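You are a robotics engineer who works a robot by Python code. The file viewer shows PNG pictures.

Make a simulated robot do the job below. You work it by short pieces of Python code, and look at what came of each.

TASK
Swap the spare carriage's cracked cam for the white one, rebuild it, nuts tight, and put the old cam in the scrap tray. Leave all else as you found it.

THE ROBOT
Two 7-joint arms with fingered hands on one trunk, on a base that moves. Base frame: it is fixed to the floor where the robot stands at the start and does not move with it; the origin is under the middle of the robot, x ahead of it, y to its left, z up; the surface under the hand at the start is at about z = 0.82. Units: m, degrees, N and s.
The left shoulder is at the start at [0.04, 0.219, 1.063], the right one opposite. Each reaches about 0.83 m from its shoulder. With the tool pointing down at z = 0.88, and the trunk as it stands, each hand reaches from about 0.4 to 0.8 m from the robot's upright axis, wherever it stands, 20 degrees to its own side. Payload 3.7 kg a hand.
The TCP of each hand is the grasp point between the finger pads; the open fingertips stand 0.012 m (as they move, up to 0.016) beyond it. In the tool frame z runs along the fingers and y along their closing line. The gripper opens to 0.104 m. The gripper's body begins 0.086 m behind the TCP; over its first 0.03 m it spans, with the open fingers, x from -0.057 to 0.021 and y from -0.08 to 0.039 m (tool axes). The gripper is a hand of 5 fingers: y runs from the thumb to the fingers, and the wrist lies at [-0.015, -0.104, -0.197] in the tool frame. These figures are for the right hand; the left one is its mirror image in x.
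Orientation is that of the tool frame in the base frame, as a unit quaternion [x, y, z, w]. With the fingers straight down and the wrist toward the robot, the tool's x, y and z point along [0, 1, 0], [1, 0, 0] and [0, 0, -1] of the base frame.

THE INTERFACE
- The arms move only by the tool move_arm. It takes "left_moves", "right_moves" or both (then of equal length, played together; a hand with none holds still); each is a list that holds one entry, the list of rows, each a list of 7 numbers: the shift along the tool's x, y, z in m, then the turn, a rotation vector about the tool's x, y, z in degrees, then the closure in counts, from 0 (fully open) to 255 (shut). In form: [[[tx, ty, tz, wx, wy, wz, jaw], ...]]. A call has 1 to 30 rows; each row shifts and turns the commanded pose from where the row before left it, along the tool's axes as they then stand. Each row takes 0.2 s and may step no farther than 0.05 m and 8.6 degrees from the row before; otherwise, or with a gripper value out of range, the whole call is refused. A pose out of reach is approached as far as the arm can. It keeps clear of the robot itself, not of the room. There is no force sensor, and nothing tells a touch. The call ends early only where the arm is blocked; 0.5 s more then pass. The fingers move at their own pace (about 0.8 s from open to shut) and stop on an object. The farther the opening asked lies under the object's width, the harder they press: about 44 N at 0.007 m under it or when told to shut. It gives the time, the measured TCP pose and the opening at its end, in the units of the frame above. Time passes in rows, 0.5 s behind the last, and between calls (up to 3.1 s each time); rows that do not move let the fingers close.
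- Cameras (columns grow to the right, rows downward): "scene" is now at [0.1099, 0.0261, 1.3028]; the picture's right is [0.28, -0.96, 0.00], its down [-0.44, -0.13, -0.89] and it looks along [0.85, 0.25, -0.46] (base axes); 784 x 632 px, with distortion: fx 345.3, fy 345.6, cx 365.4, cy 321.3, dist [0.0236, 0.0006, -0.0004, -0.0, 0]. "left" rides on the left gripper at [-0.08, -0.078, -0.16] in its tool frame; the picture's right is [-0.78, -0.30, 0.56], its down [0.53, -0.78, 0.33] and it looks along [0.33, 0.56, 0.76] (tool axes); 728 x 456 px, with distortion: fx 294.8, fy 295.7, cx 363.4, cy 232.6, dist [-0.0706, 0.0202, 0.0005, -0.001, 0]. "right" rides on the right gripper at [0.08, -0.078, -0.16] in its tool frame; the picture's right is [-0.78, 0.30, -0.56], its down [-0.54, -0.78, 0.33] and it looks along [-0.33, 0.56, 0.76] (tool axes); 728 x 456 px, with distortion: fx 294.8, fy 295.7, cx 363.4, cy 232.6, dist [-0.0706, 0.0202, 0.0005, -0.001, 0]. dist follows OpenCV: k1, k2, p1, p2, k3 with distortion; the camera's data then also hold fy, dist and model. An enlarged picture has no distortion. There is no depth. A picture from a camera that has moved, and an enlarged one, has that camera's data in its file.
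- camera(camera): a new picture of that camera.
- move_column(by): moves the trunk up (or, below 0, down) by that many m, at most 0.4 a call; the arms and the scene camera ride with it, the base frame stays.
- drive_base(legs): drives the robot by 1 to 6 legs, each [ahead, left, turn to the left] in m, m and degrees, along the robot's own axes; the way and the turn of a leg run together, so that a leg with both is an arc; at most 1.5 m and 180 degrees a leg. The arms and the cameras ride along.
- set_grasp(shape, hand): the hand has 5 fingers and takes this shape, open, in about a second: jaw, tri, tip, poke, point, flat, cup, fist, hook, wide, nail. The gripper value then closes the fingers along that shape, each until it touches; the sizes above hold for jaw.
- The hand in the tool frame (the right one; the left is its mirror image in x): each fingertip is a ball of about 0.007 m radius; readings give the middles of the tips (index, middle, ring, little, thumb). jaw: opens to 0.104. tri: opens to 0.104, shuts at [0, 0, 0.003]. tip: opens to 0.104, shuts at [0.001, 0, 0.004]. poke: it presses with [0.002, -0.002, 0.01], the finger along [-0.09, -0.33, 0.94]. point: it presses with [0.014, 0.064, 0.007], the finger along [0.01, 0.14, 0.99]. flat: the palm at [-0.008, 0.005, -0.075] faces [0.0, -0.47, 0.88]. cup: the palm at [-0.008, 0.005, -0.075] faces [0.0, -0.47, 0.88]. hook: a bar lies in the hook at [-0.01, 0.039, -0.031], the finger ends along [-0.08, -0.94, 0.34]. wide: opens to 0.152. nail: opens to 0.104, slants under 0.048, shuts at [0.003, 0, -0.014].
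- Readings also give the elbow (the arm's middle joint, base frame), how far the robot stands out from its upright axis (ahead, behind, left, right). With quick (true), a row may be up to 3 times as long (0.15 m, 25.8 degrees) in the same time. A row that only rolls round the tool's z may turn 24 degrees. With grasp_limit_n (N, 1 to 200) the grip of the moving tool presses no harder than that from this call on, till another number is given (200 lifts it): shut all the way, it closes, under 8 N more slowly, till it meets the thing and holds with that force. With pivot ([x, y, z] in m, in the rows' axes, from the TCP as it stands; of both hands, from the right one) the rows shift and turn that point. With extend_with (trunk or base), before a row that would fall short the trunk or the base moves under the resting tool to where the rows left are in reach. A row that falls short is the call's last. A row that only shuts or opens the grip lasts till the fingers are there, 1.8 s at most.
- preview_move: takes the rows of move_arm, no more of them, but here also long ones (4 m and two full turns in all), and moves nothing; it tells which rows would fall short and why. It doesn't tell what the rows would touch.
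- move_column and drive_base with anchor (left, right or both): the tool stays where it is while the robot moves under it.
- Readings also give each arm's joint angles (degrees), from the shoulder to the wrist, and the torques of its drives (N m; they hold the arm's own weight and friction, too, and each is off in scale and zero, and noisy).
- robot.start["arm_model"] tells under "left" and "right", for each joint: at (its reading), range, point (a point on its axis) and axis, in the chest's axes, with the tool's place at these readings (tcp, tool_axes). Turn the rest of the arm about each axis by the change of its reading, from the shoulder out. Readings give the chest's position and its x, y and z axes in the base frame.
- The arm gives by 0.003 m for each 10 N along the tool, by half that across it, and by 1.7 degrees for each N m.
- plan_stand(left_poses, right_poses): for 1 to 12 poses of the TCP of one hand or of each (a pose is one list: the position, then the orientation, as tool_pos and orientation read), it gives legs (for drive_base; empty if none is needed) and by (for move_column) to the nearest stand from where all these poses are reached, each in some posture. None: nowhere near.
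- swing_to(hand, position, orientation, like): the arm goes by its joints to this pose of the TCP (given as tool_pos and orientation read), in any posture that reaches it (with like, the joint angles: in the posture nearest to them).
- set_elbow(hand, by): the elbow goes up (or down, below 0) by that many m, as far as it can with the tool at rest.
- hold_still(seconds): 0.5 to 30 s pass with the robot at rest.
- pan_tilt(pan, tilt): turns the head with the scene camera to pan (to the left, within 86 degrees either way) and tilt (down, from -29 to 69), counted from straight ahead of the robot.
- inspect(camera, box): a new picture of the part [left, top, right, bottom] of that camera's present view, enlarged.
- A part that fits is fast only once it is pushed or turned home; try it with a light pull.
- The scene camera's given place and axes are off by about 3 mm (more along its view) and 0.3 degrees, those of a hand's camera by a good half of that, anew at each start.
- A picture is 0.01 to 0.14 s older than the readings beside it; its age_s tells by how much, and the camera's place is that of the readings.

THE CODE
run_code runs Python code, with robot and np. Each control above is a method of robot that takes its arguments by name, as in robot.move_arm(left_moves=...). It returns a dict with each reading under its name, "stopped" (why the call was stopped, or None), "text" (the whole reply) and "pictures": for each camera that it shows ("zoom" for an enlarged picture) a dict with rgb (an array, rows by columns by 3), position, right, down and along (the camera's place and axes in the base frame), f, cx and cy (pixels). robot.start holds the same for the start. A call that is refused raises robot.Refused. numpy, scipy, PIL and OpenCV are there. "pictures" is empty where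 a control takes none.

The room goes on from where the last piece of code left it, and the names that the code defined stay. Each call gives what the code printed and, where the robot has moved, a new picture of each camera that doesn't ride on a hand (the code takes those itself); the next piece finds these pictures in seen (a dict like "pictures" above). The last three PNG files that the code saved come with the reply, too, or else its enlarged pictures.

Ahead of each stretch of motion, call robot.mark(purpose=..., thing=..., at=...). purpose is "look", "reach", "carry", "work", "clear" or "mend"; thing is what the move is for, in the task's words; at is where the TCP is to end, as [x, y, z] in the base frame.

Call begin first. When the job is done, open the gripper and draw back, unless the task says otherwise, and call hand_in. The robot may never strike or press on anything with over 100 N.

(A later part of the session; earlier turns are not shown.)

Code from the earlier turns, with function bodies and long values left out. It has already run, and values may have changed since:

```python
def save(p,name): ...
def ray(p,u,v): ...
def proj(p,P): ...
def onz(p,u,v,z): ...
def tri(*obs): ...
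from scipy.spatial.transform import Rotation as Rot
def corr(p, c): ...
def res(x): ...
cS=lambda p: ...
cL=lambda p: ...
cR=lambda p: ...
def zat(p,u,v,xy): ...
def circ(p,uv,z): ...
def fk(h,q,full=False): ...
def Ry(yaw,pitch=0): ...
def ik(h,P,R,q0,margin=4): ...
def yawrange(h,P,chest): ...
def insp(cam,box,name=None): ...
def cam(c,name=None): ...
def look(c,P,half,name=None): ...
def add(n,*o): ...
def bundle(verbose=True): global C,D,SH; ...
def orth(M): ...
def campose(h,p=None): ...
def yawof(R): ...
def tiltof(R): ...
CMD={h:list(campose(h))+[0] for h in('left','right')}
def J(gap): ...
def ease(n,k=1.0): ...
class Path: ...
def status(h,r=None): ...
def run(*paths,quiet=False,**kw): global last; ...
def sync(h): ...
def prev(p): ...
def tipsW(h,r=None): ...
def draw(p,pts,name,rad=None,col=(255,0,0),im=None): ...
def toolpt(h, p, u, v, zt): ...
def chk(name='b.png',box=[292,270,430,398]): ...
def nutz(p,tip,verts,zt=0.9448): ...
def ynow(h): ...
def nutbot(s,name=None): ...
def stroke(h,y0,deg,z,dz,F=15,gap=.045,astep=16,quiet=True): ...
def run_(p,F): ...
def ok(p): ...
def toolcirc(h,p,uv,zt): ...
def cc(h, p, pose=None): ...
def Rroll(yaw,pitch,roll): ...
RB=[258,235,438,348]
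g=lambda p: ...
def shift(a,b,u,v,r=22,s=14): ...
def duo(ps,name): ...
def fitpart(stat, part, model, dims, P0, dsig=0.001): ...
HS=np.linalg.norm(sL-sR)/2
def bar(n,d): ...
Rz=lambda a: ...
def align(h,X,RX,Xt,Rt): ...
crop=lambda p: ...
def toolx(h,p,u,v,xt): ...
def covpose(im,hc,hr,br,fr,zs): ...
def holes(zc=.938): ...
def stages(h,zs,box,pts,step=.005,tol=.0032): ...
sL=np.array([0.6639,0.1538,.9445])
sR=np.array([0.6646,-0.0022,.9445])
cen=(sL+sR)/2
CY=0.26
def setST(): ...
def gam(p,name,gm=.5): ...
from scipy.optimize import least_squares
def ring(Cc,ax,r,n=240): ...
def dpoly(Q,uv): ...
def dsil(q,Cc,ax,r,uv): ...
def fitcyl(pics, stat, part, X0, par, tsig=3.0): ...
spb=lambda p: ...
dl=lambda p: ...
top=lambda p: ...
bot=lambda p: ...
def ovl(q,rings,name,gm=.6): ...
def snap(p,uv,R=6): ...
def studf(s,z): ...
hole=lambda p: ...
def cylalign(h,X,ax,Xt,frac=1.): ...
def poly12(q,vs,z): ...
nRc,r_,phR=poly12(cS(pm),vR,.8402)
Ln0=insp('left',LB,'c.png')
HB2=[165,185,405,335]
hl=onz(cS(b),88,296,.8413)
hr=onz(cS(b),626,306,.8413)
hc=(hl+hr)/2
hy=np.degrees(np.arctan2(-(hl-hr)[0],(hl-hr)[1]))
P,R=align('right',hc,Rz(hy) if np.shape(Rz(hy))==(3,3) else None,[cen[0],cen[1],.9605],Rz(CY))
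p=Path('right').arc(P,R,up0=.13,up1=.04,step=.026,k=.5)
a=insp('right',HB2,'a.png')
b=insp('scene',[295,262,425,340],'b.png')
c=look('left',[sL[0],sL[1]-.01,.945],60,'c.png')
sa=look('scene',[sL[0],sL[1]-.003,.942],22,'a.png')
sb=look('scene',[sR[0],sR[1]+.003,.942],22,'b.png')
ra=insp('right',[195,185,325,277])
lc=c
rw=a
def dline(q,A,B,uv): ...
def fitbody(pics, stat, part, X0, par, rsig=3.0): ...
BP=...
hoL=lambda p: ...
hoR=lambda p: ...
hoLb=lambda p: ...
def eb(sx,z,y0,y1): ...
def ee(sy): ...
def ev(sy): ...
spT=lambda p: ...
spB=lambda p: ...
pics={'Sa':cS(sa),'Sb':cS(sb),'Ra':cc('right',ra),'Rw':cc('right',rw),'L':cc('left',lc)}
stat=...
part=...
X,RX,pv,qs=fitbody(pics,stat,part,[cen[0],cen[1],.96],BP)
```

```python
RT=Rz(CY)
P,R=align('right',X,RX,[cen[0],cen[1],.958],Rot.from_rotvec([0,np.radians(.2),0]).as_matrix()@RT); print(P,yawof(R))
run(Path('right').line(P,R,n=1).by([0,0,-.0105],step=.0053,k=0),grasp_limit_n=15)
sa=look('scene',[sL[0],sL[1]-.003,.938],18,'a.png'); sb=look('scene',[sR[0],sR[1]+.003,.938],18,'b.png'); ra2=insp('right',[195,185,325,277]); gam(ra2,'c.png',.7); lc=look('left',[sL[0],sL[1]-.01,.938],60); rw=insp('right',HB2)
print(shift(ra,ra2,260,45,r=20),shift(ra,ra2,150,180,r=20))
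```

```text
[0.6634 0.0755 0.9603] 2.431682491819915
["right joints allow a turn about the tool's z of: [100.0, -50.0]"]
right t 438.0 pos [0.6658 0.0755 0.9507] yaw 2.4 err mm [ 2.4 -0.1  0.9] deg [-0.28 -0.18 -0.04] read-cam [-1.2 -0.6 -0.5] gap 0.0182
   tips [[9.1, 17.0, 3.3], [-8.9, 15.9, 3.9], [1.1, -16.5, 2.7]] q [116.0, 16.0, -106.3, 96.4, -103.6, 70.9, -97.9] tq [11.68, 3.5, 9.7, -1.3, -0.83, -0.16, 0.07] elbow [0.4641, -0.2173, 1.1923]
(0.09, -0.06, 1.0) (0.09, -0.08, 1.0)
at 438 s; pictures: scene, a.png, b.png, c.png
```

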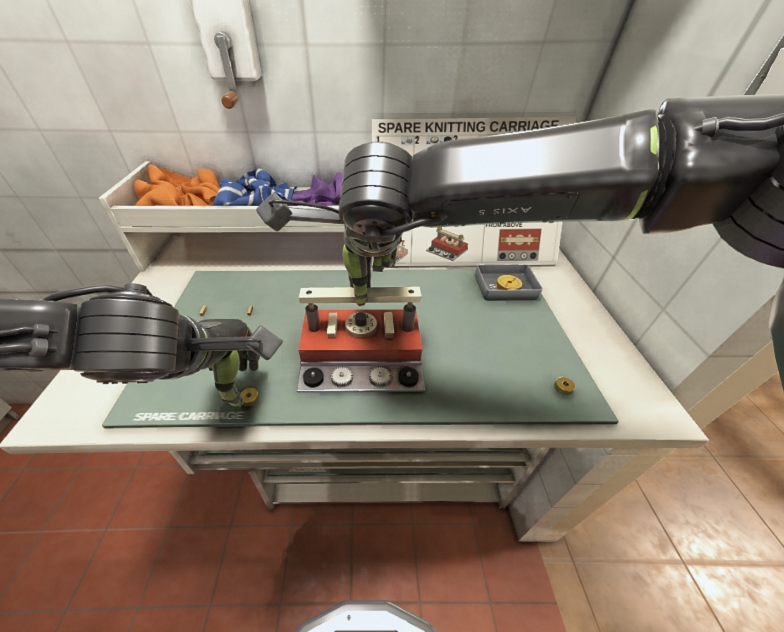

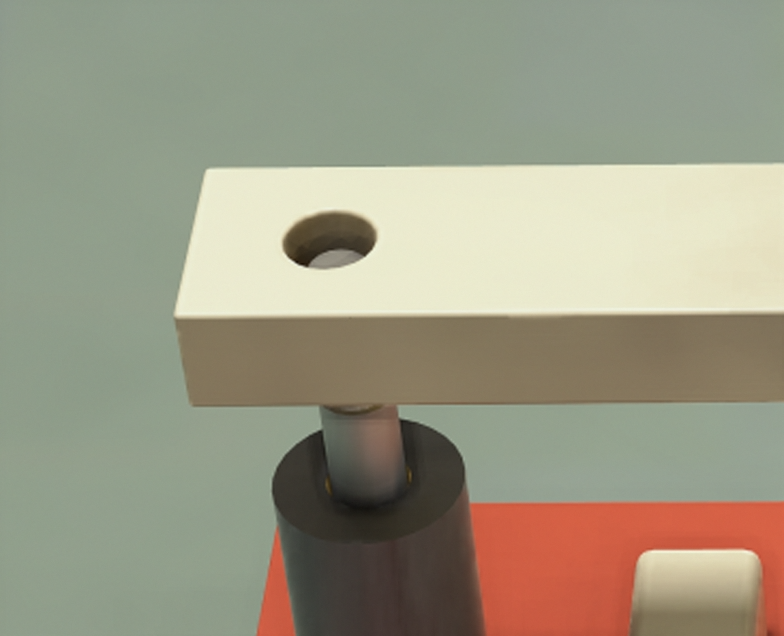

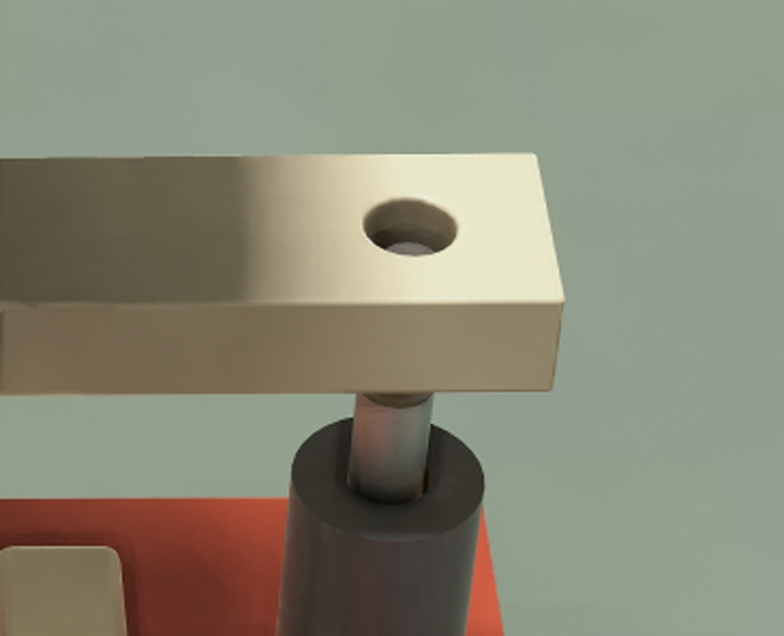

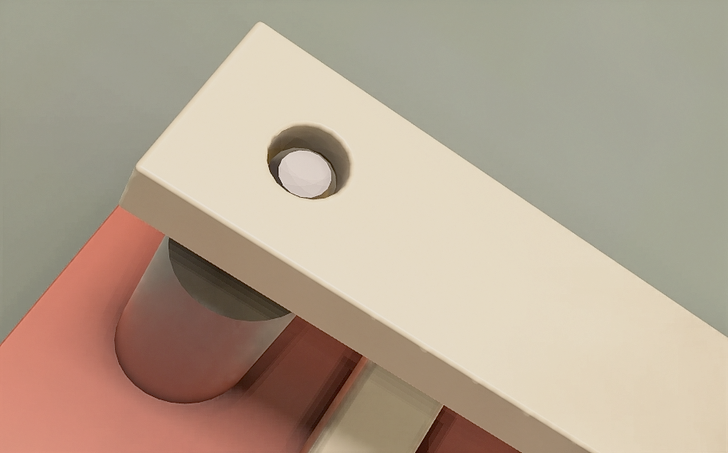

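```python
BP['rt']=(.003,.0003); BP['zs']=(.916,.0005)
tipf=lambda s:(lambda p:([s[0],s[1],s[2]],p['rt']))
pics={'Sa':cS(sa),'Sb':cS(sb),'Ra':cc('right',ra2)}
stat=[('Sa','sil',studf(sL,.92),snap(sa,[(322,425),(327,465),(399,420),(405,460)],3)),('Sa','rim',studf(sL,.9276),snap(sa,[(355,413)],2)),('Sa','rim',tipf(sL),snap(sa,[(312,259),(338,250),(360,254)],2)),
('Sb','sil',studf(sR,.92),snap(sb,[(354,415),(350,460),(432,418),(428,460)],3)),('Sb','rim',studf(sR,.9276),snap(sb,[(370,403),(395,408),(420,405)],3)),('Sb','rim',tipf(sR),snap(sb,[(388,246),(408,242),(430,249)],2)),
('Sa','rim',spT,snap(sa,[(273,485),(295,445),(430,425),(464,465),(360,543),(300,532),(430,524)],3)),
('Ra','rim',tipf(sL),snap(ra2,[(279,168),(288,154),(304,150),(324,159),(332,178),(285,187)],2)),('Ra','rim',spT,snap(ra2,[(169,255),(181,285),(210,310),(250,322),(280,317)],3)),('Ra','rim',spB,snap(ra2,[(115,345),(131,380),(175,403),(210,398)],3))]
part=[('Sa','rim',hoL,snap(sa,[(282,244),(298,220),(333,210),(365,217),(378,236),(295,261)],3)),('Sb','rim',hoR,snap(sb,[(362,225),(377,204),(407,198),(441,207),(458,230),(444,249),(379,247)],3)),
('Sa','line',eb(1,0,0,.09),snap(sa,[(240,168),(700,164)],3)),('Sa','line',eb(-1,0,0,.09),snap(sa,[(210,318),(700,314)],3)),('Sa','line',eb(-1,1,0,.09),snap(sa,[(230,406),(700,402)],3)),('Sa','line',ee(1),snap(sa,[(200,195),(181,290)],3)),
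('Sb','line',eb(1,0,0,-.09),snap(sb,[(330,155),(510,153)],3)),('Sb','line',eb(-1,0,0,-.09),snap(sb,[(400,302),(540,301)],3)),('Sb','line',eb(-1,1,0,-.09),snap(sb,[(200,393),(520,391)],3)),('Sb','line',ee(-1),snap(sb,[(540,175),(559,272)],3)),
('Ra','rim',hoL,snap(ra2,[(267,155),(280,131),(305,124),(337,135),(352,167),(340,192)],3)),('Ra','line',ee(1),snap(ra2,[(240,44),(155,145)],3)),
('Ra','line',eb(1,0,0,.09),snap(ra2,[(300,48),(700,319)],3)),('Ra','line',eb(-1,1,0,.09),snap(ra2,[(145,222),(340,341),(480,428)],3))]
X,RX,pv,qs=fitbody(pics,stat,part,[cen[0],cen[1],.9475],BP)
for s_,y in((sL,HS),(sR,-HS)): print(np.round((X+RX@[0,y,-pv['t']]-s_)*1000,2))
```

```text
Sa rim (np.float64(354.9), np.float64(411.0)) [-4.5]
chi2 55.3 dof 79 X [0.664  0.0762 0.9482] +- [0.32 0.08 0.32] rot [-0.24  0.67  0.21] +- [0.2  0.51 0.22] {'L': 91.96, 'w': 12.04, 't': 11.26, 'rh': 4.64, 'rs': 3.89, 'sx': 0.15, 'sy': 0.09, 'zs': 915.96, 'rp': 9.91, 'rt': 2.92}
[-0.34  0.31 -7.86]
[-0.46  0.41 -7.22]
at 438 s; pictures: none, as the robot has not moved
```

```python
P=CMD['right'][0]+[.0003,-.0003,-.001]
run(Path('right').line(P,n=1).by([0,0,-.007],step=.0035,k=0),grasp_limit_n=15)
sa=look('scene',[sL[0],sL[1]-.003,.934],18,'a.png'); sb=look('scene',[sR[0],sR[1]+.003,.934],18,'b.png'); ra3=insp('right',[195,185,325,277]); gam(ra3,'c.png',.7)
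print(shift(ra2,ra3,260,45,r=20),shift(ra2,ra3,150,180,r=20))
```

```text
["right joints allow a turn about the tool's z of: [100.0, -50.0]"]
right t 439.0 pos [0.6654 0.0756 0.942 ] yaw 2.3 err mm [1.7 0.4 0.2] deg [-0.13 -0.15 -0.18] read-cam [-0.   0.3 -0.9] gap 0.0182
   tips [[9.1, 17.0, 3.3], [-10.1, 15.9, 4.1], [-0.1, -16.9, 2.6]] q [115.2, 15.9, -106.9, 96.6, -104.6, 70.3, -97.1] tq [10.82, 2.71, 9.65, -0.75, -0.87, -0.02, 0.02] elbow [0.4633, -0.2214, 1.1893]
(-1.2, 5.27, 0.99) (-0.56, 4.9, 0.99)
at 439 s; pictures: scene, a.png, b.png, c.png
```

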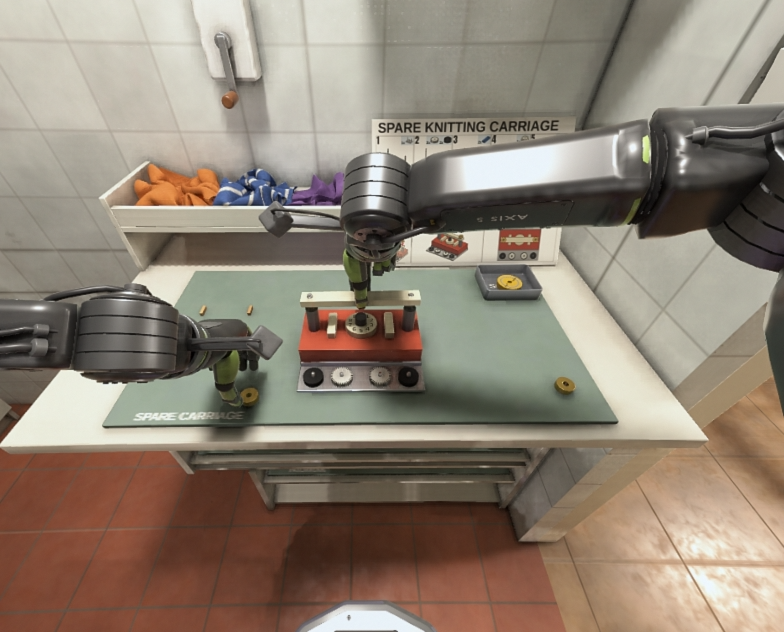

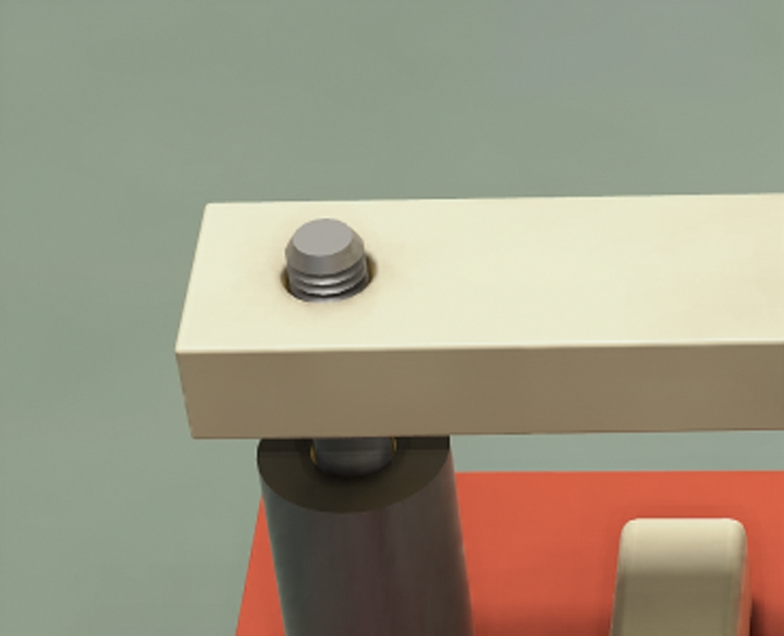

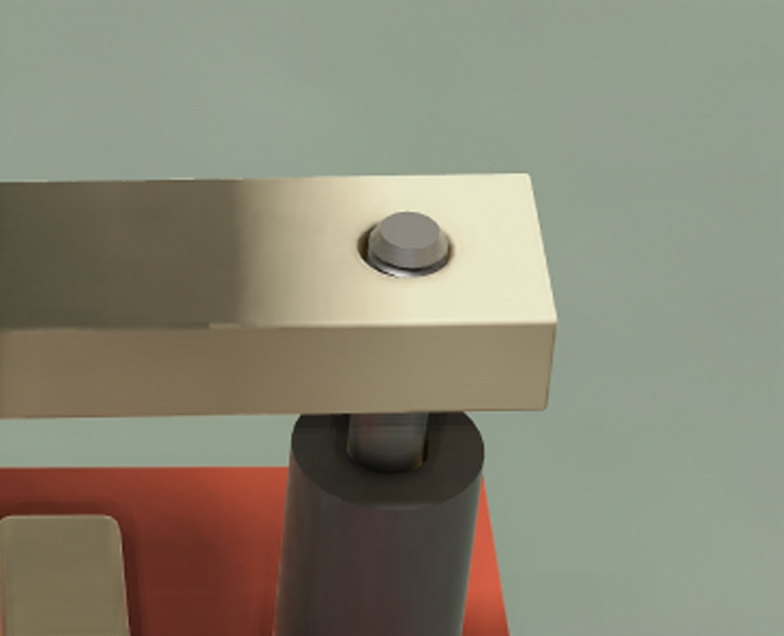

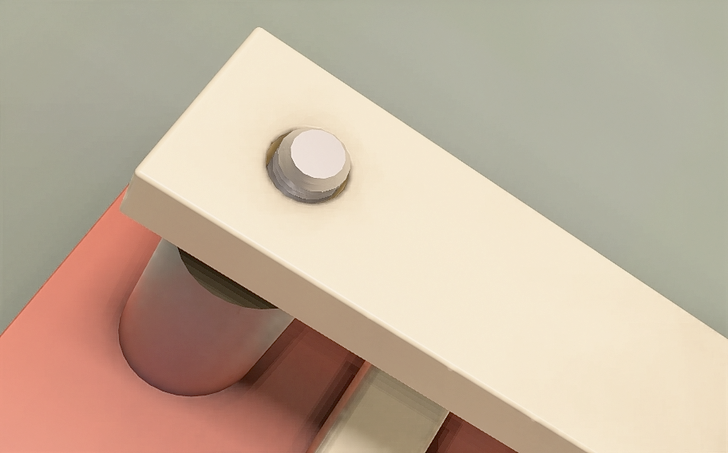

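```python
sc=look('scene',[sR[0],sR[1],.9425],7,'a.png'); rw=insp('right',[290,245,410,320],'b.png'); lc=look('left',[cen[0],cen[1]+.03,.935],170,'c.png')
```

```text
at 439 s; pictures: a.png, b.png, c.png
```

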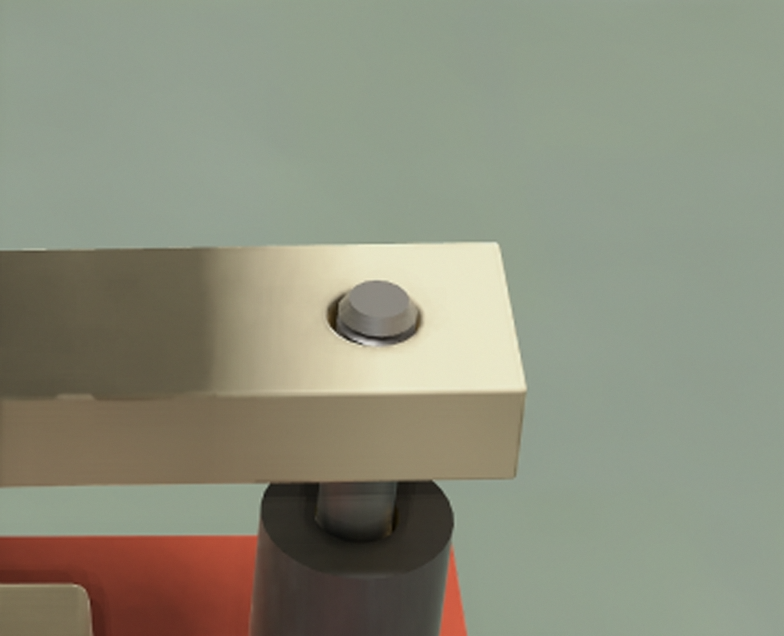

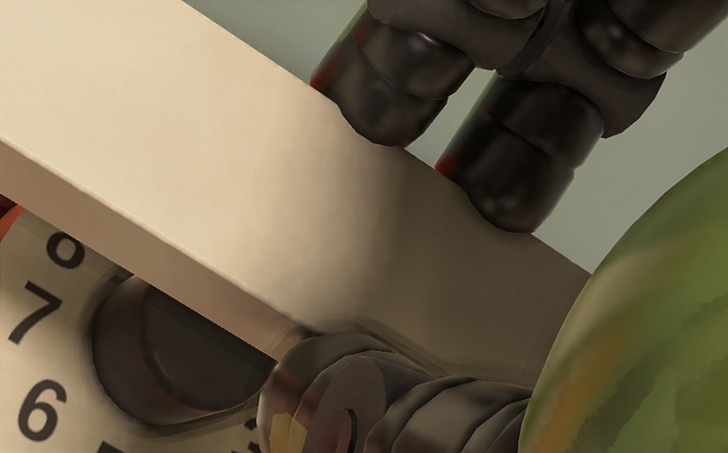

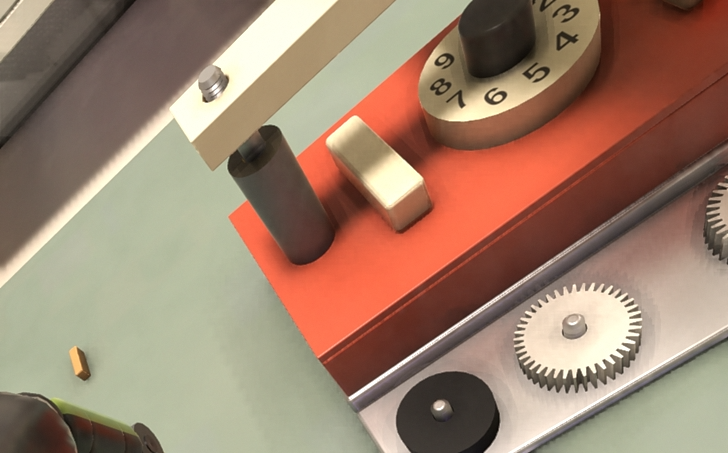

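```python
lz=look('left',[sL[0],sL[1]-.02,.935],75,'a.png'); rd=insp('right',[270,280,370,343],'b.png')
pics={'Sa':cS(sa),'Sb':cS(sb),'Ra':cc('right',ra3),'Rw':cc('right',rw),'L':cc('left',lc)}
stat=[('Sa','rim',tipf(sL),snap(sa,[(294,241),(305,224),(325,219),(345,224),(352,237),(323,256)],2)),('Sb','rim',tipf(sR),snap(sb,[(379,230),(388,217),(408,212),(428,218),(437,232),(408,249)],2)),
('Ra','rim',tipf(sL),snap(ra3,[(291,148),(300,133),(316,128),(336,137),(345,157),(322,178),(300,168)],2)),('Ra','rim',spB,snap(ra3,[(119,335),(135,372),(180,396),(215,391)],3)),
('Rw','rim',lambda p:([cen[0]+p['cx'],cen[1]+p['cy'],.883],.0098),snap(rw,[(93,335),(100,375),(125,408),(160,424)],3)),
('L','pt',lambda p:(sL,0),[(208,73)]),('L','rim',spB,snap(lc,[(292,262),(310,264),(330,250)],2)),('L','rim',lambda p:([cen[0]+p['cx'],cen[1]+p['cy'],.883],.0098),snap(lc,[(472,75),(495,77),(525,60)],2))]
part=[('Sa','rim',hoL,snap(sa,[(280,274),(295,294),(325,302),(360,292),(376,268)],3)),('Sb','rim',hoR,snap(sb,[(357,245),(372,268),(408,277),(440,269),(454,250)],3)),
('Sa','line',eb(1,0,0,.09),snap(sa,[(240,203),(700,195)],3)),('Sa','line',eb(-1,0,0,.09),snap(sa,[(210,352),(700,344)],3)),('Sa','line',eb(-1,1,0,.09),snap(sa,[(230,438),(700,430)],3)),('Sa','line',ee(1),snap(sa,[(201,230),(182,325)],3)),
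('Sb','line',eb(1,0,0,-.09),snap(sb,[(330,177),(510,174)],3)),('Sb','line',eb(-1,0,0,-.09),snap(sb,[(400,324),(540,322)],3)),('Sb','line',eb(-1,1,0,-.09),snap(sb,[(200,415),(520,410)],3)),('Sb','line',ee(-1),snap(sb,[(532,195),(551,292)],3)),
('Ra','rim',hoL,snap(ra3,[(266,160),(277,137),(283,193),(315,204),(340,196)],3)),('Ra','line',ee(1),snap(ra3,[(239,49),(154,150)],3)),
('Ra','line',eb(1,0,0,.09),snap(ra3,[(300,54),(700,324)],3)),('Ra','line',eb(-1,1,0,.09),snap(ra3,[(145,227),(340,346),(480,432)],3)),
('Rw','line',eb(1,0,0,.09),snap(rw,[(200,12),(290,72),(420,160),(560,254)],3)),('Rw','line',eb(-1,1,0,.09),snap(rw,[(40,218),(110,260),(250,344)],3)),
('L','line',eb(-1,1,0,.09),snap(lc,[(225,158),(300,88),(380,13)],2)),('L','line',eb(1,0,0,.09),snap(lc,[(185,93),(260,15)],2)),('L','line',ee(1),snap(lc,[(180,123)],2))]
BP2=dict(BP); BP2.update(cx=(-.0001,.0003),cy=(.0002,.0002),sx=(.0001,.0002),sy=(.0001,.0002))
X,RX,pv,qs=fitbody(pics,stat,part,[cen[0],cen[1],.941],BP2)
for s_,y in((sL,HS),(sR,-HS)): print(np.round((X+RX@[0,y,-pv['t']]-s_)*1000,2))
```

```text
chi2 43.6 dof 83 X [0.6647 0.076  0.9405] +- [0.27 0.08 0.25] rot [-0.98  0.15  0.13] +- [0.19 0.41 0.2 ] {'L': 91.96, 'w': 11.93, 't': 11.51, 'rh': 4.72, 'rs': 4.0, 'sx': 0.39, 'sy': 0.28, 'zs': 916.0, 'rp': 9.88, 'rt': 2.96, 'cx': -0.05, 'cy': -0.15}
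[  0.61  -0.09 -16.81]
[  0.25   0.04 -14.15]
at 439 s; pictures: a.png, b.png
```

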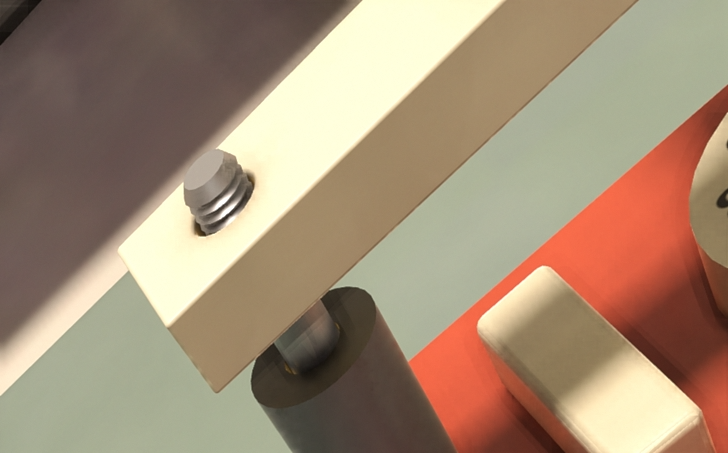

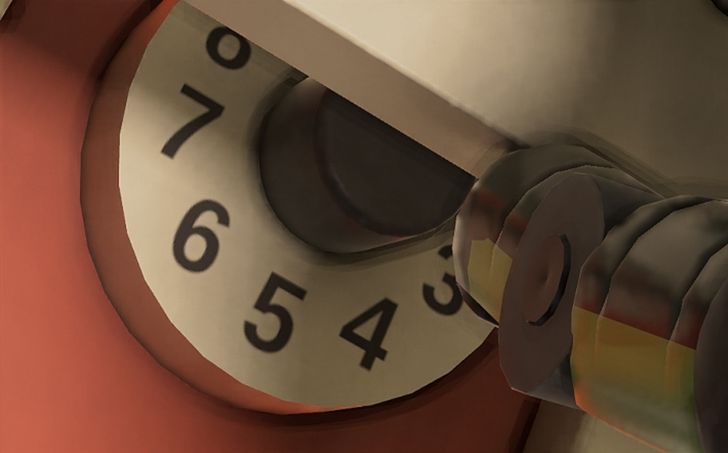

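```python
run(Path('right').by([0,0,-.0025],step=.0025,k=0),grasp_limit_n=15)
sa1=look('scene',[sL[0],sL[1]-.003,.934],18,'a.png'); sb1=look('scene',[sR[0],sR[1]+.003,.934],18,'b.png'); ra4=insp('right',[195,185,325,277])
print(shift(ra3,ra4,260,50,r=20),'L',shift(sa,sa1,185,350,s=40),shift(sa,sa1,325,236,r=16,s=30),'R',shift(sb,sb1,550,322,s=40),shift(sb,sb1,408,228,r=16,s=30))
```

```text
["right joints allow a turn about the tool's z of: [100.0, -50.0]"]
right t 439.5 pos [0.6663 0.076  0.9398] yaw 2.2 err mm [2.6 0.8 0.4] deg [-0.23 -0.22 -0.19] read-cam [-0.5 -0.2 -0.5] gap 0.0182
   tips [[9.1, 17.0, 3.3], [-10.1, 15.9, 4.1], [-0.1, -16.9, 2.6]] q [115.0, 15.9, -107.0, 96.7, -104.9, 70.2, -96.8] tq [10.76, 3.22, 9.09, -1.04, -0.85, -0.09, 0.06] elbow [0.4628, -0.2186, 1.1865]
(-3.79, 6.38, 0.98) L (5.88, 33.34, 1.0) (25.01, 28.69, 0.32) R (-0.9, 8.12, 1.0) (0.12, -0.06, 0.99)
at 440 s; pictures: scene, a.png, b.png
```

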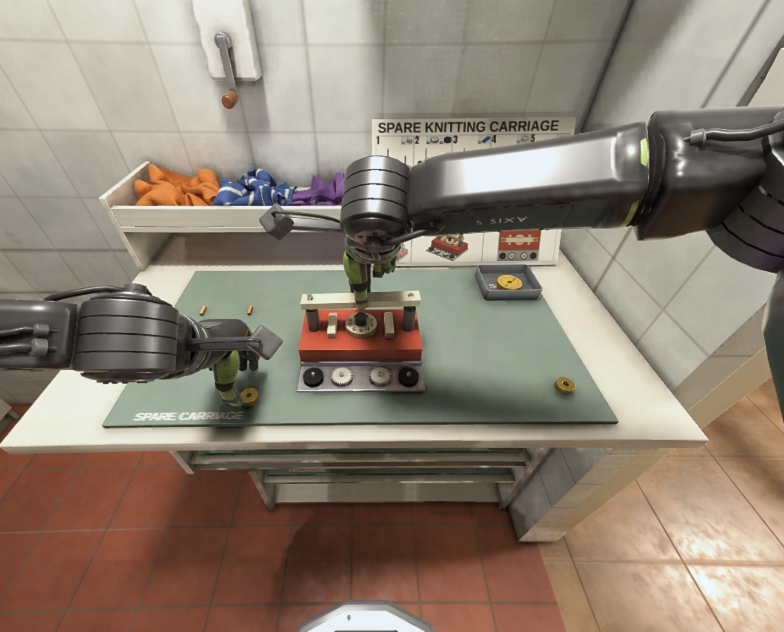

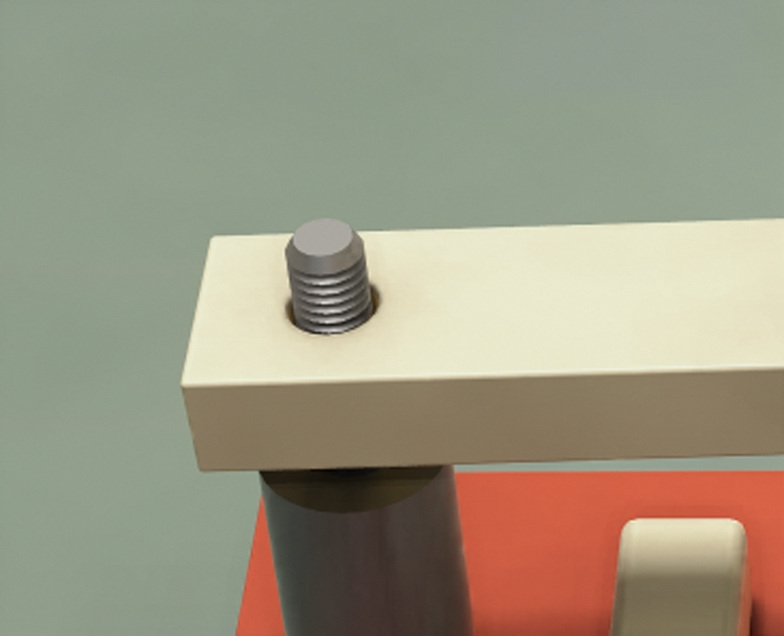

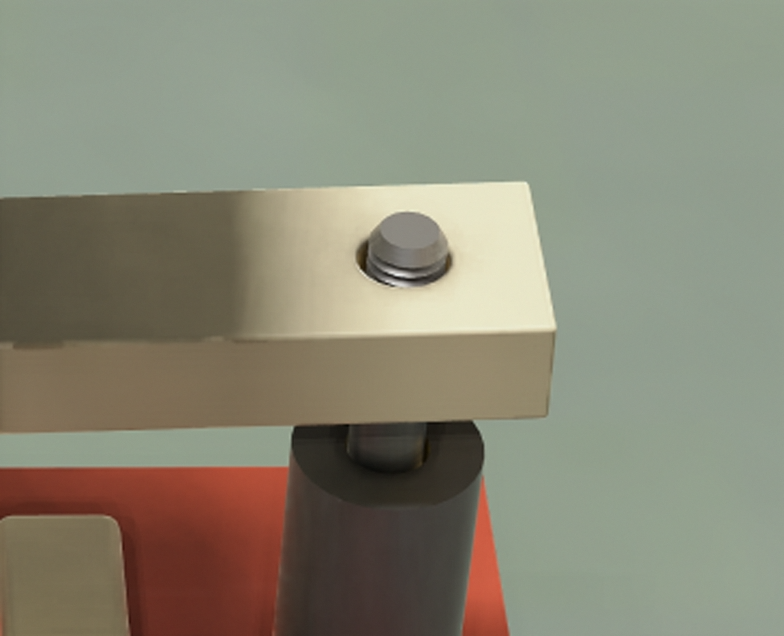

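```python
P,R=CMD['right'][:2]
run(Path('right').line(P+[-.0008,0,0],n=1).line(P+[-.0008,0,-.003],Rot.from_euler('x',1.8,degrees=True).as_matrix()@R,n=2),grasp_limit_n=12)
sa2=look('scene',[sL[0],sL[1]-.003,.934],18,'a.png'); sb2=look('scene',[sR[0],sR[1]+.003,.934],18,'b.png'); ra5=insp('right',[195,185,325,277])
print(shift(ra4,ra5,257,56,r=20),'L',shift(sa1,sa2,190,384,s=50),'R',shift(sb1,sb2,549,330,s=60))
```

```text
["right joints allow a turn about the tool's z of: [110.0, -50.0]"]
right t 440.4 pos [0.6645 0.0745 0.9363] yaw 2.1 err mm [ 1.6 -0.7  0. ] deg [-0.23 -0.15 -0.29] read-cam [ 1.2  0.2 -0.2] gap 0.0172
   tips [[8.6, 17.5, 3.8], [-8.6, 15.8, 3.1], [0.0, -17.6, 3.3]] q [114.5, 17.1, -106.8, 98.0, -105.7, 69.2, -95.5] tq [10.59, 2.58, 9.0, -0.26, -0.27, -0.05, -0.03] elbow [0.4639, -0.2249, 1.1849]
(4.73, -4.01, 0.99) L (1.99, -2.18, 1.0) R (2.0, 60.0, 0.92)
at 440 s; pictures: scene, a.png, b.png
```

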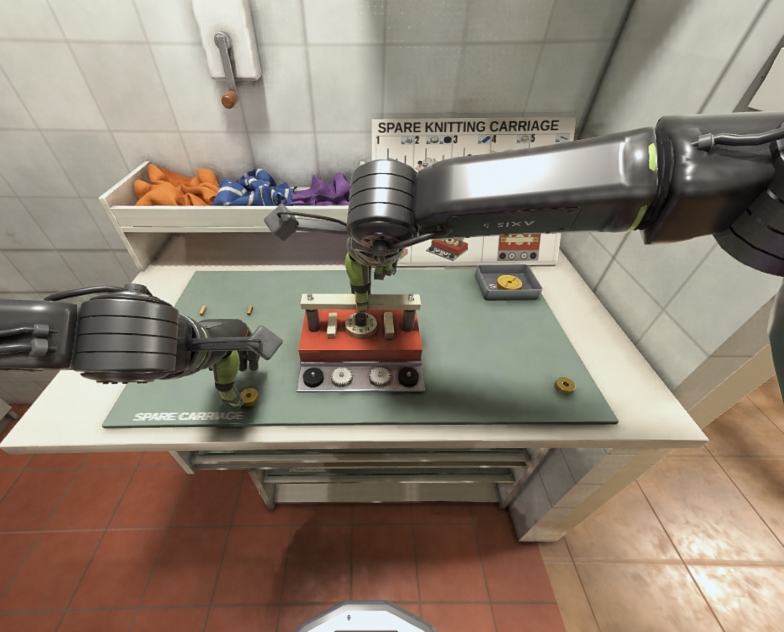

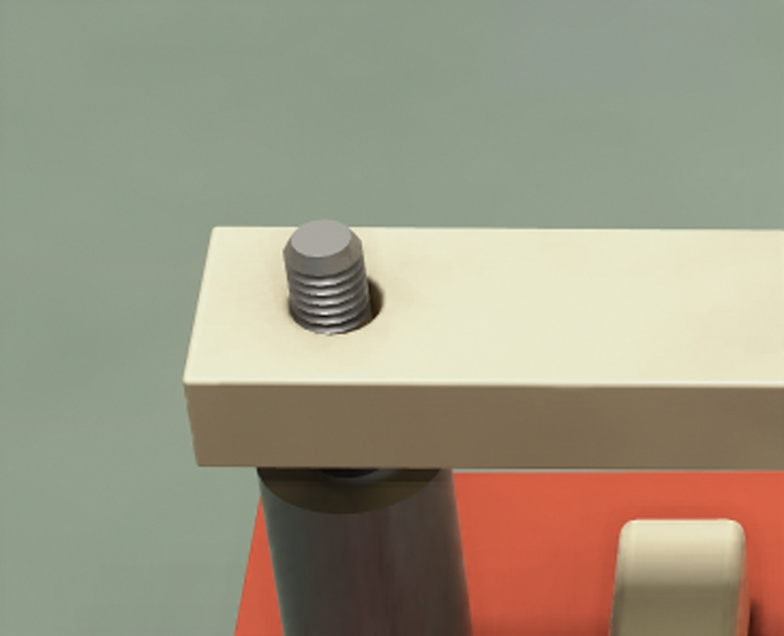

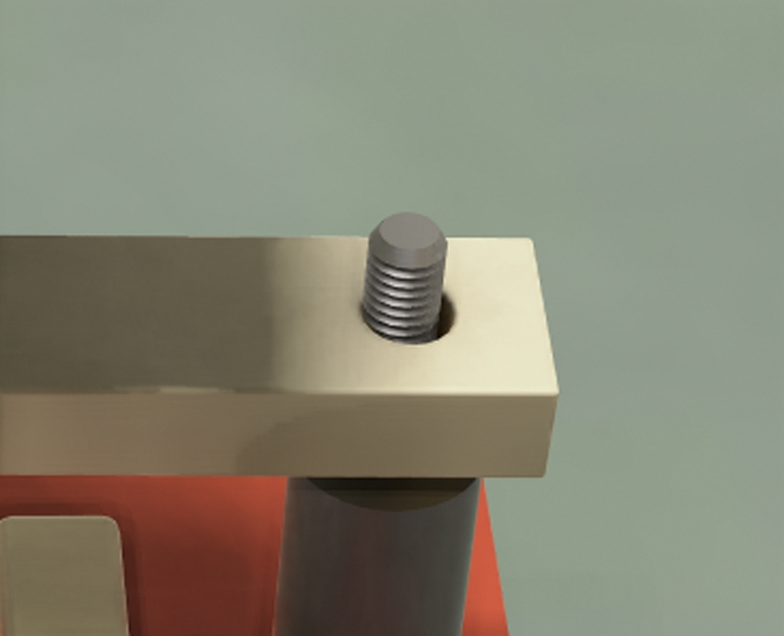

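```python
P,R=CMD['right'][:2]
run(Path('right').line(P+[0,.0008,-.001],n=1).by([0,0,-.0065],step=.0033,k=0),grasp_limit_n=12)
sa3=look('scene',[sL[0],sL[1]-.003,.928],18,'a.png'); sb3=look('scene',[sR[0],sR[1]+.003,.928],18,'b.png'); lz=look('left',[sL[0],sL[1]-.02,.925],75,'c.png')
print(zat(cS(sa3),*proj(cS(sa3),[sL[0]-.012,sL[1],.9277]),[sL[0]-.012,sL[1]]), proj(cS(sa3),[sL[0]-.012,sL[1],.9277]), proj(cS(sb3),[sR[0]-.012,sR[1],.9277]))
```

```text
["right joints allow a turn about the tool's z of: [110.0, -50.0]"]
right t 441.2 pos [0.6652 0.0755 0.93  ] yaw 2.2 err mm [ 2.4 -0.5  1.2] deg [-0.34 -0.11 -0.26] read-cam [-1.6  0.3 -0. ] gap 0.0167
   tips [[7.9, 16.3, 4.5], [-8.6, 15.8, 3.1], [0.0, -17.6, 3.3]] q [113.8, 16.8, -107.3, 98.0, -106.5, 68.8, -94.9] tq [10.65, 2.15, 9.29, -0.82, -0.51, -0.23, 0.01] elbow [0.4673, -0.2236, 1.1816]
[0.6519 0.1538 0.9277] [326.3215 395.4285] [419.921  386.7597]
at 441 s; pictures: scene, a.png, b.png, c.png
```

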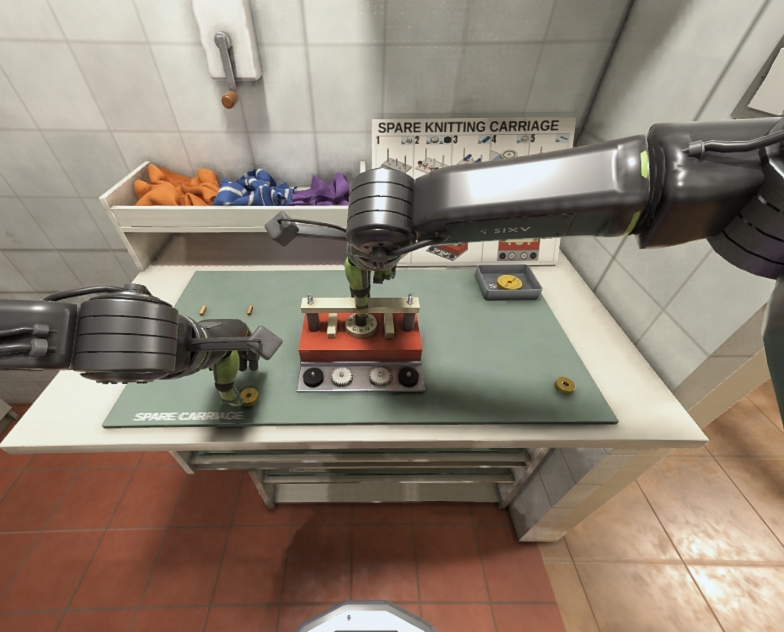

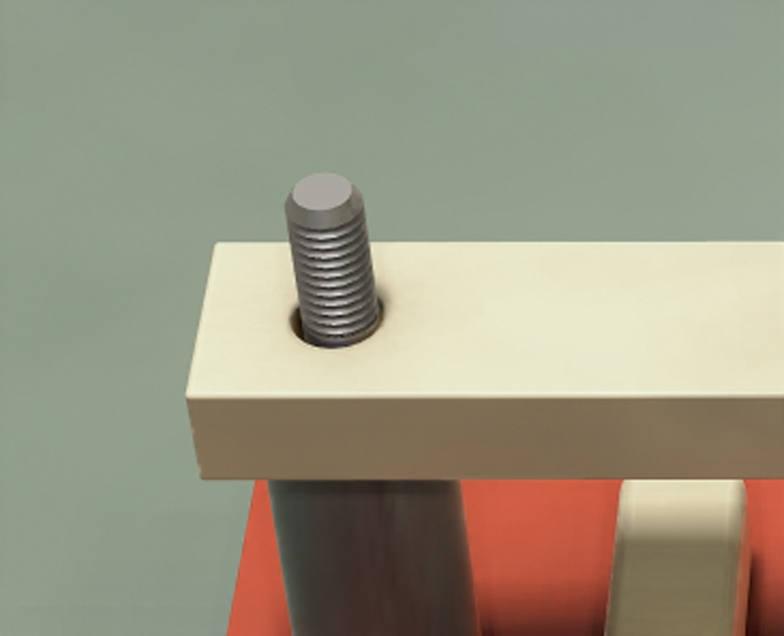

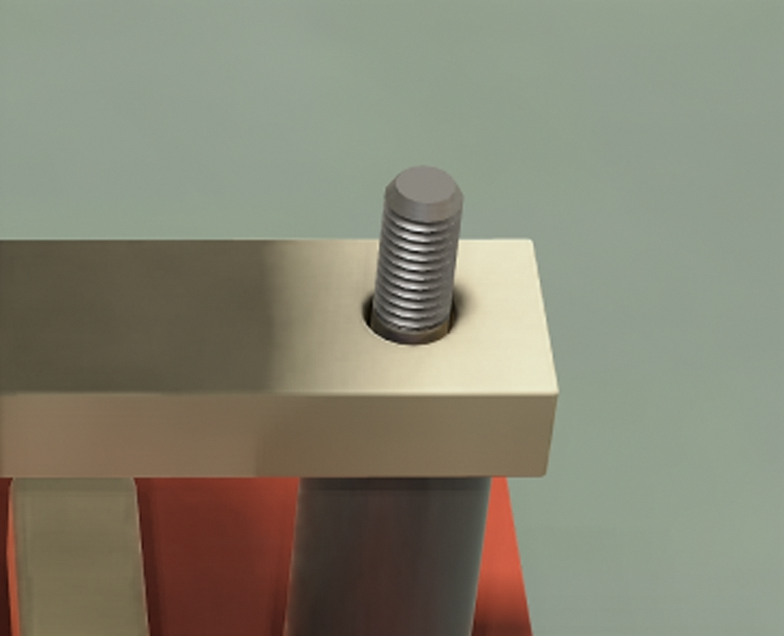

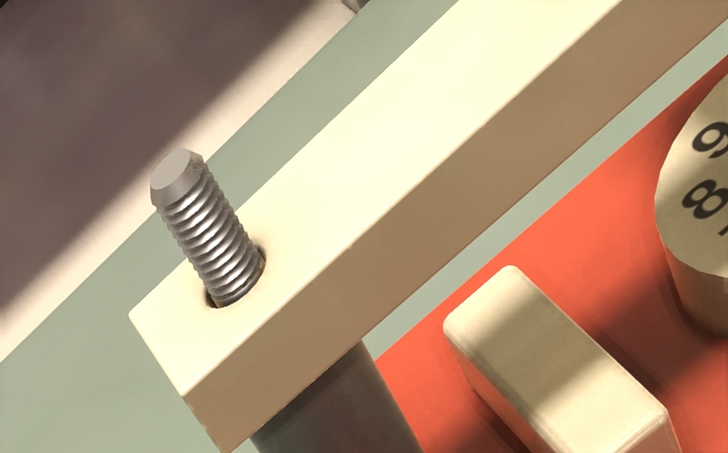

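```python
vv=[(422,176),(453,181),(477,208),(486,243),(477,281),(454,311),(422,323),(391,313),(368,289),(359,253),(367,215),(391,188)]
for zt in (.033,.034,.035):
    Pp=np.array([toolpt('left',Ln0,u,v,zt)[:2] for u,v in vv]); c_=Pp.mean(0); d=Pp-c_; print(zt,np.round(c_*1000,2),np.linalg.norm(d,axis=1).mean(),np.degrees(np.angle(np.exp(12j*np.arctan2(d[:,0],d[:,1])).mean())/12))
```

```text
0.033 [-0.5  -1.52] 0.01349389452439837 6.636392614569944
0.034 [-0.09 -1.13] 0.013563086354239327 6.636392614569968
0.035 [ 0.33 -0.73] 0.013632278184080282 6.636392614569956
at 441 s; pictures: none, as the robot has not moved
```

```python
PLn=CMD['left'][0]+[-.0003,-.0003,0]; PLn[2]=.8426
robot.mark(purpose='reach',thing='nuts',at=[float(x) for x in PLn])
P=CMD['right'][0]
pr=Path('right').line(P+[0,0,-.0003],j=J(.042),n=1).wait(1).line([P[0],P[1],.955],step=.016,k=.3).arc([nRc[0]-.001,nRc[1],.875],Ry(-17.7),j=J(.046),up0=.06,up1=.11,step=.04)
pl=Path('left').wait(len(pr.p)-9).line(PLn,Ry(-8.5),j=J(.040),step=.012).grip(255).wait(3)
print([np.round(q[0],3) for q in pr.p],len(pr.p),len(pl.p)); ok(pr); ok(pl)
run(pl,pr,grasp_limit_n=12)
NB=[325,250,435,319]
Ln1=insp('left',NB,'a.png'); Rn0=insp('right',RB,'b.png'); c=insp('scene',[295,282,425,400],'c.png')
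```

```text
[array([0.663, 0.076, 0.929]), array([0.663, 0.076, 0.929]), array([0.663, 0.076, 0.929]), array([0.663, 0.076, 0.942]), array([0.663, 0.076, 0.955]), array([0.66 , 0.065, 0.972]), array([0.652, 0.04 , 0.981]), array([0.644, 0.01 , 0.985]), array([ 0.634, -0.024,  0.985]), array([ 0.623, -0.06 ,  0.982]), array([ 0.613, -0.097,  0.976]), array([ 0.602, -0.133,  0.967]), array([ 0.592, -0.168,  0.954]), array([ 0.583, -0.198,  0.938]), array([ 0.577, -0.221,  0.918]), array([ 0.572, -0.236,  0.896]), array([ 0.571, -0.24 ,  0.875])] 17 17
["left joints allow a turn about the tool's z of: [230.0, -100.0]", "right joints allow a turn about the tool's z of: [300.0, -40.0]"]
left t 446.5 pos [0.552  0.2424 0.8427] yaw -8.4 err mm [-1.3 -1.   0.1] deg [-0.04  0.35  0.14] read-cam [0.5 1.4 0.5] gap 0.0189
   tips [[-8.9, 16.6, 4.1], [8.7, 15.9, 4.2], [-0.1, -17.9, 2.5]] q [112.4, 55.6, -120.7, 135.0, 52.2, -62.9, 82.6] tq [11.55, -1.97, 4.42, -1.04, -0.54, 0.13, -0.09] elbow [0.3663, 0.5424, 1.1283]
right t 446.5 pos [ 0.5718 -0.2408  0.8776] yaw -17.7 err mm [ 0.6 -0.8  2.6] deg [ 0.07 -0.18 -0.  ] read-cam [ 0.6  1.  -1.1] gap 0.0453
   tips [[9.2, 30.0, 4.0], [-8.8, 30.0, 3.8], [-0.1, -29.9, 3.2]] q [118.9, 73.1, -120.0, 130.1, -121.9, 73.7, -100.2] tq [5.8, -1.97, 9.38, -0.01, -0.76, -0.07, -0.02] elbow [0.2788, -0.4476, 1.1065]
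at 446 s; pictures: scene, a.png, b.png, c.png
```

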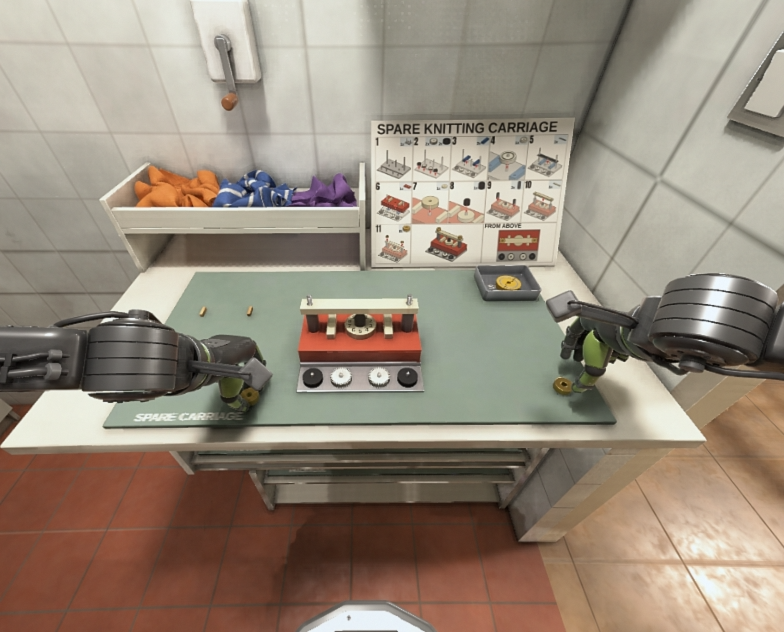

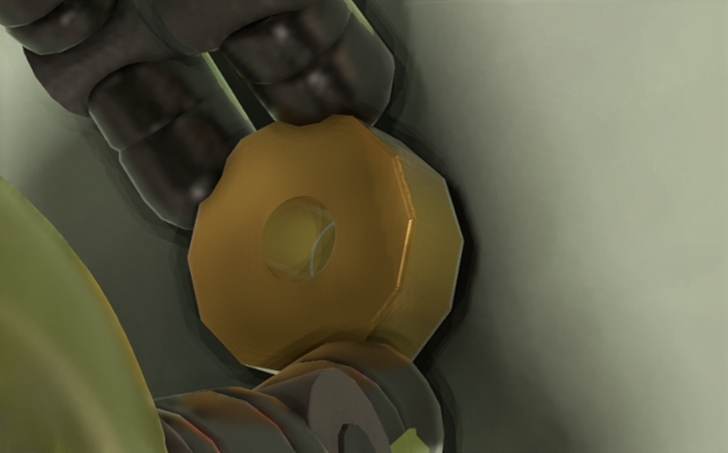

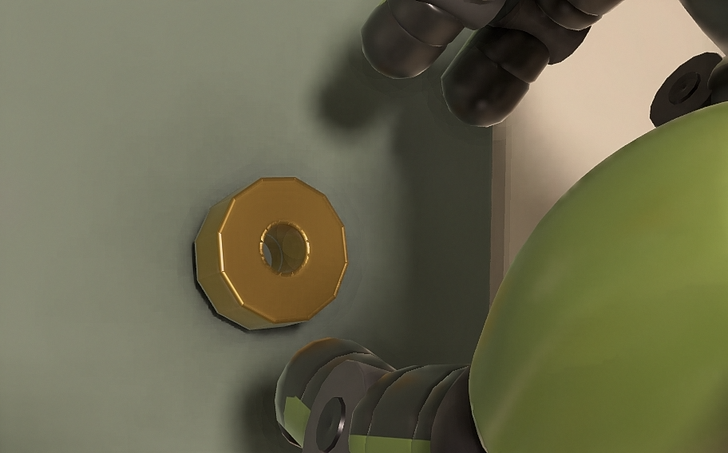

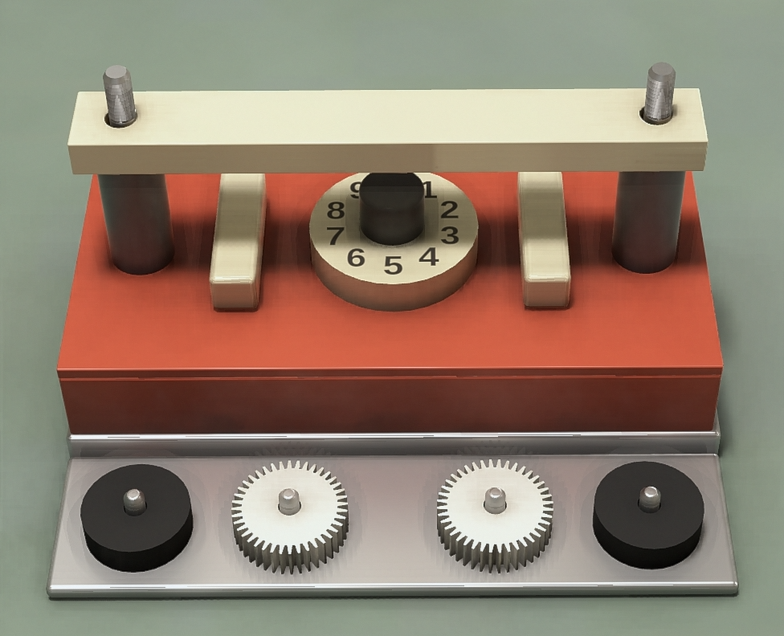

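```python
Y0=98.
R=Ry(Y0); T=np.array([sL[0],sL[1],.9615])-R@[0,-.001,0]
robot.mark(purpose='carry',thing='left nut',at=[float(sL[0]),float(sL[1]),.949])
p=Path('left').arc(T,R,up0=.14,up1=.05,step=.03,k=.4); print([np.round(q[0],3) for q in p.p],len(p.p)); ok(p)
run(p,grasp_limit_n=12)
Ln2=insp('left',NB,'a.png'); b=look('scene',[sL[0],sL[1],.948],20,'b.png'); c=insp('left',[300,230,500,355],'c.png')
```

```text
[array([0.553, 0.243, 0.843]), array([0.554, 0.243, 0.853]), array([0.554, 0.243, 0.864]), array([0.556, 0.241, 0.878]), array([0.559, 0.239, 0.892]), array([0.563, 0.236, 0.908]), array([0.569, 0.231, 0.923]), array([0.577, 0.225, 0.939]), array([0.586, 0.217, 0.952]), array([0.597, 0.208, 0.964]), array([0.609, 0.199, 0.974]), array([0.622, 0.189, 0.98 ]), array([0.634, 0.179, 0.984]), array([0.646, 0.169, 0.984]), array([0.656, 0.161, 0.98 ]), array([0.662, 0.156, 0.971]), array([0.664, 0.155, 0.962])] 17
["left joints allow a turn about the tool's z of: [250.0, -30.0]"]
left t 450.7 pos [0.6638 0.1561 0.9609] yaw 98.0 err mm [ 0.1  1.3 -0.6] deg [0.33 0.28 0.03] read-cam [ 1.4  0.4 -0.5] gap 0.0187
   tips [[-8.9, 16.6, 4.1], [7.7, 14.7, 3.7], [0.3, -16.3, 2.7]] q [116.0, 0.1, -117.6, 61.6, 107.2, -113.3, 147.6] tq [18.44, 1.94, 2.92, -3.56, -0.38, -0.63, -0.06] elbow [0.4728, 0.2719, 1.1931]
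at 451 s; pictures: scene, a.png, b.png, c.png
```

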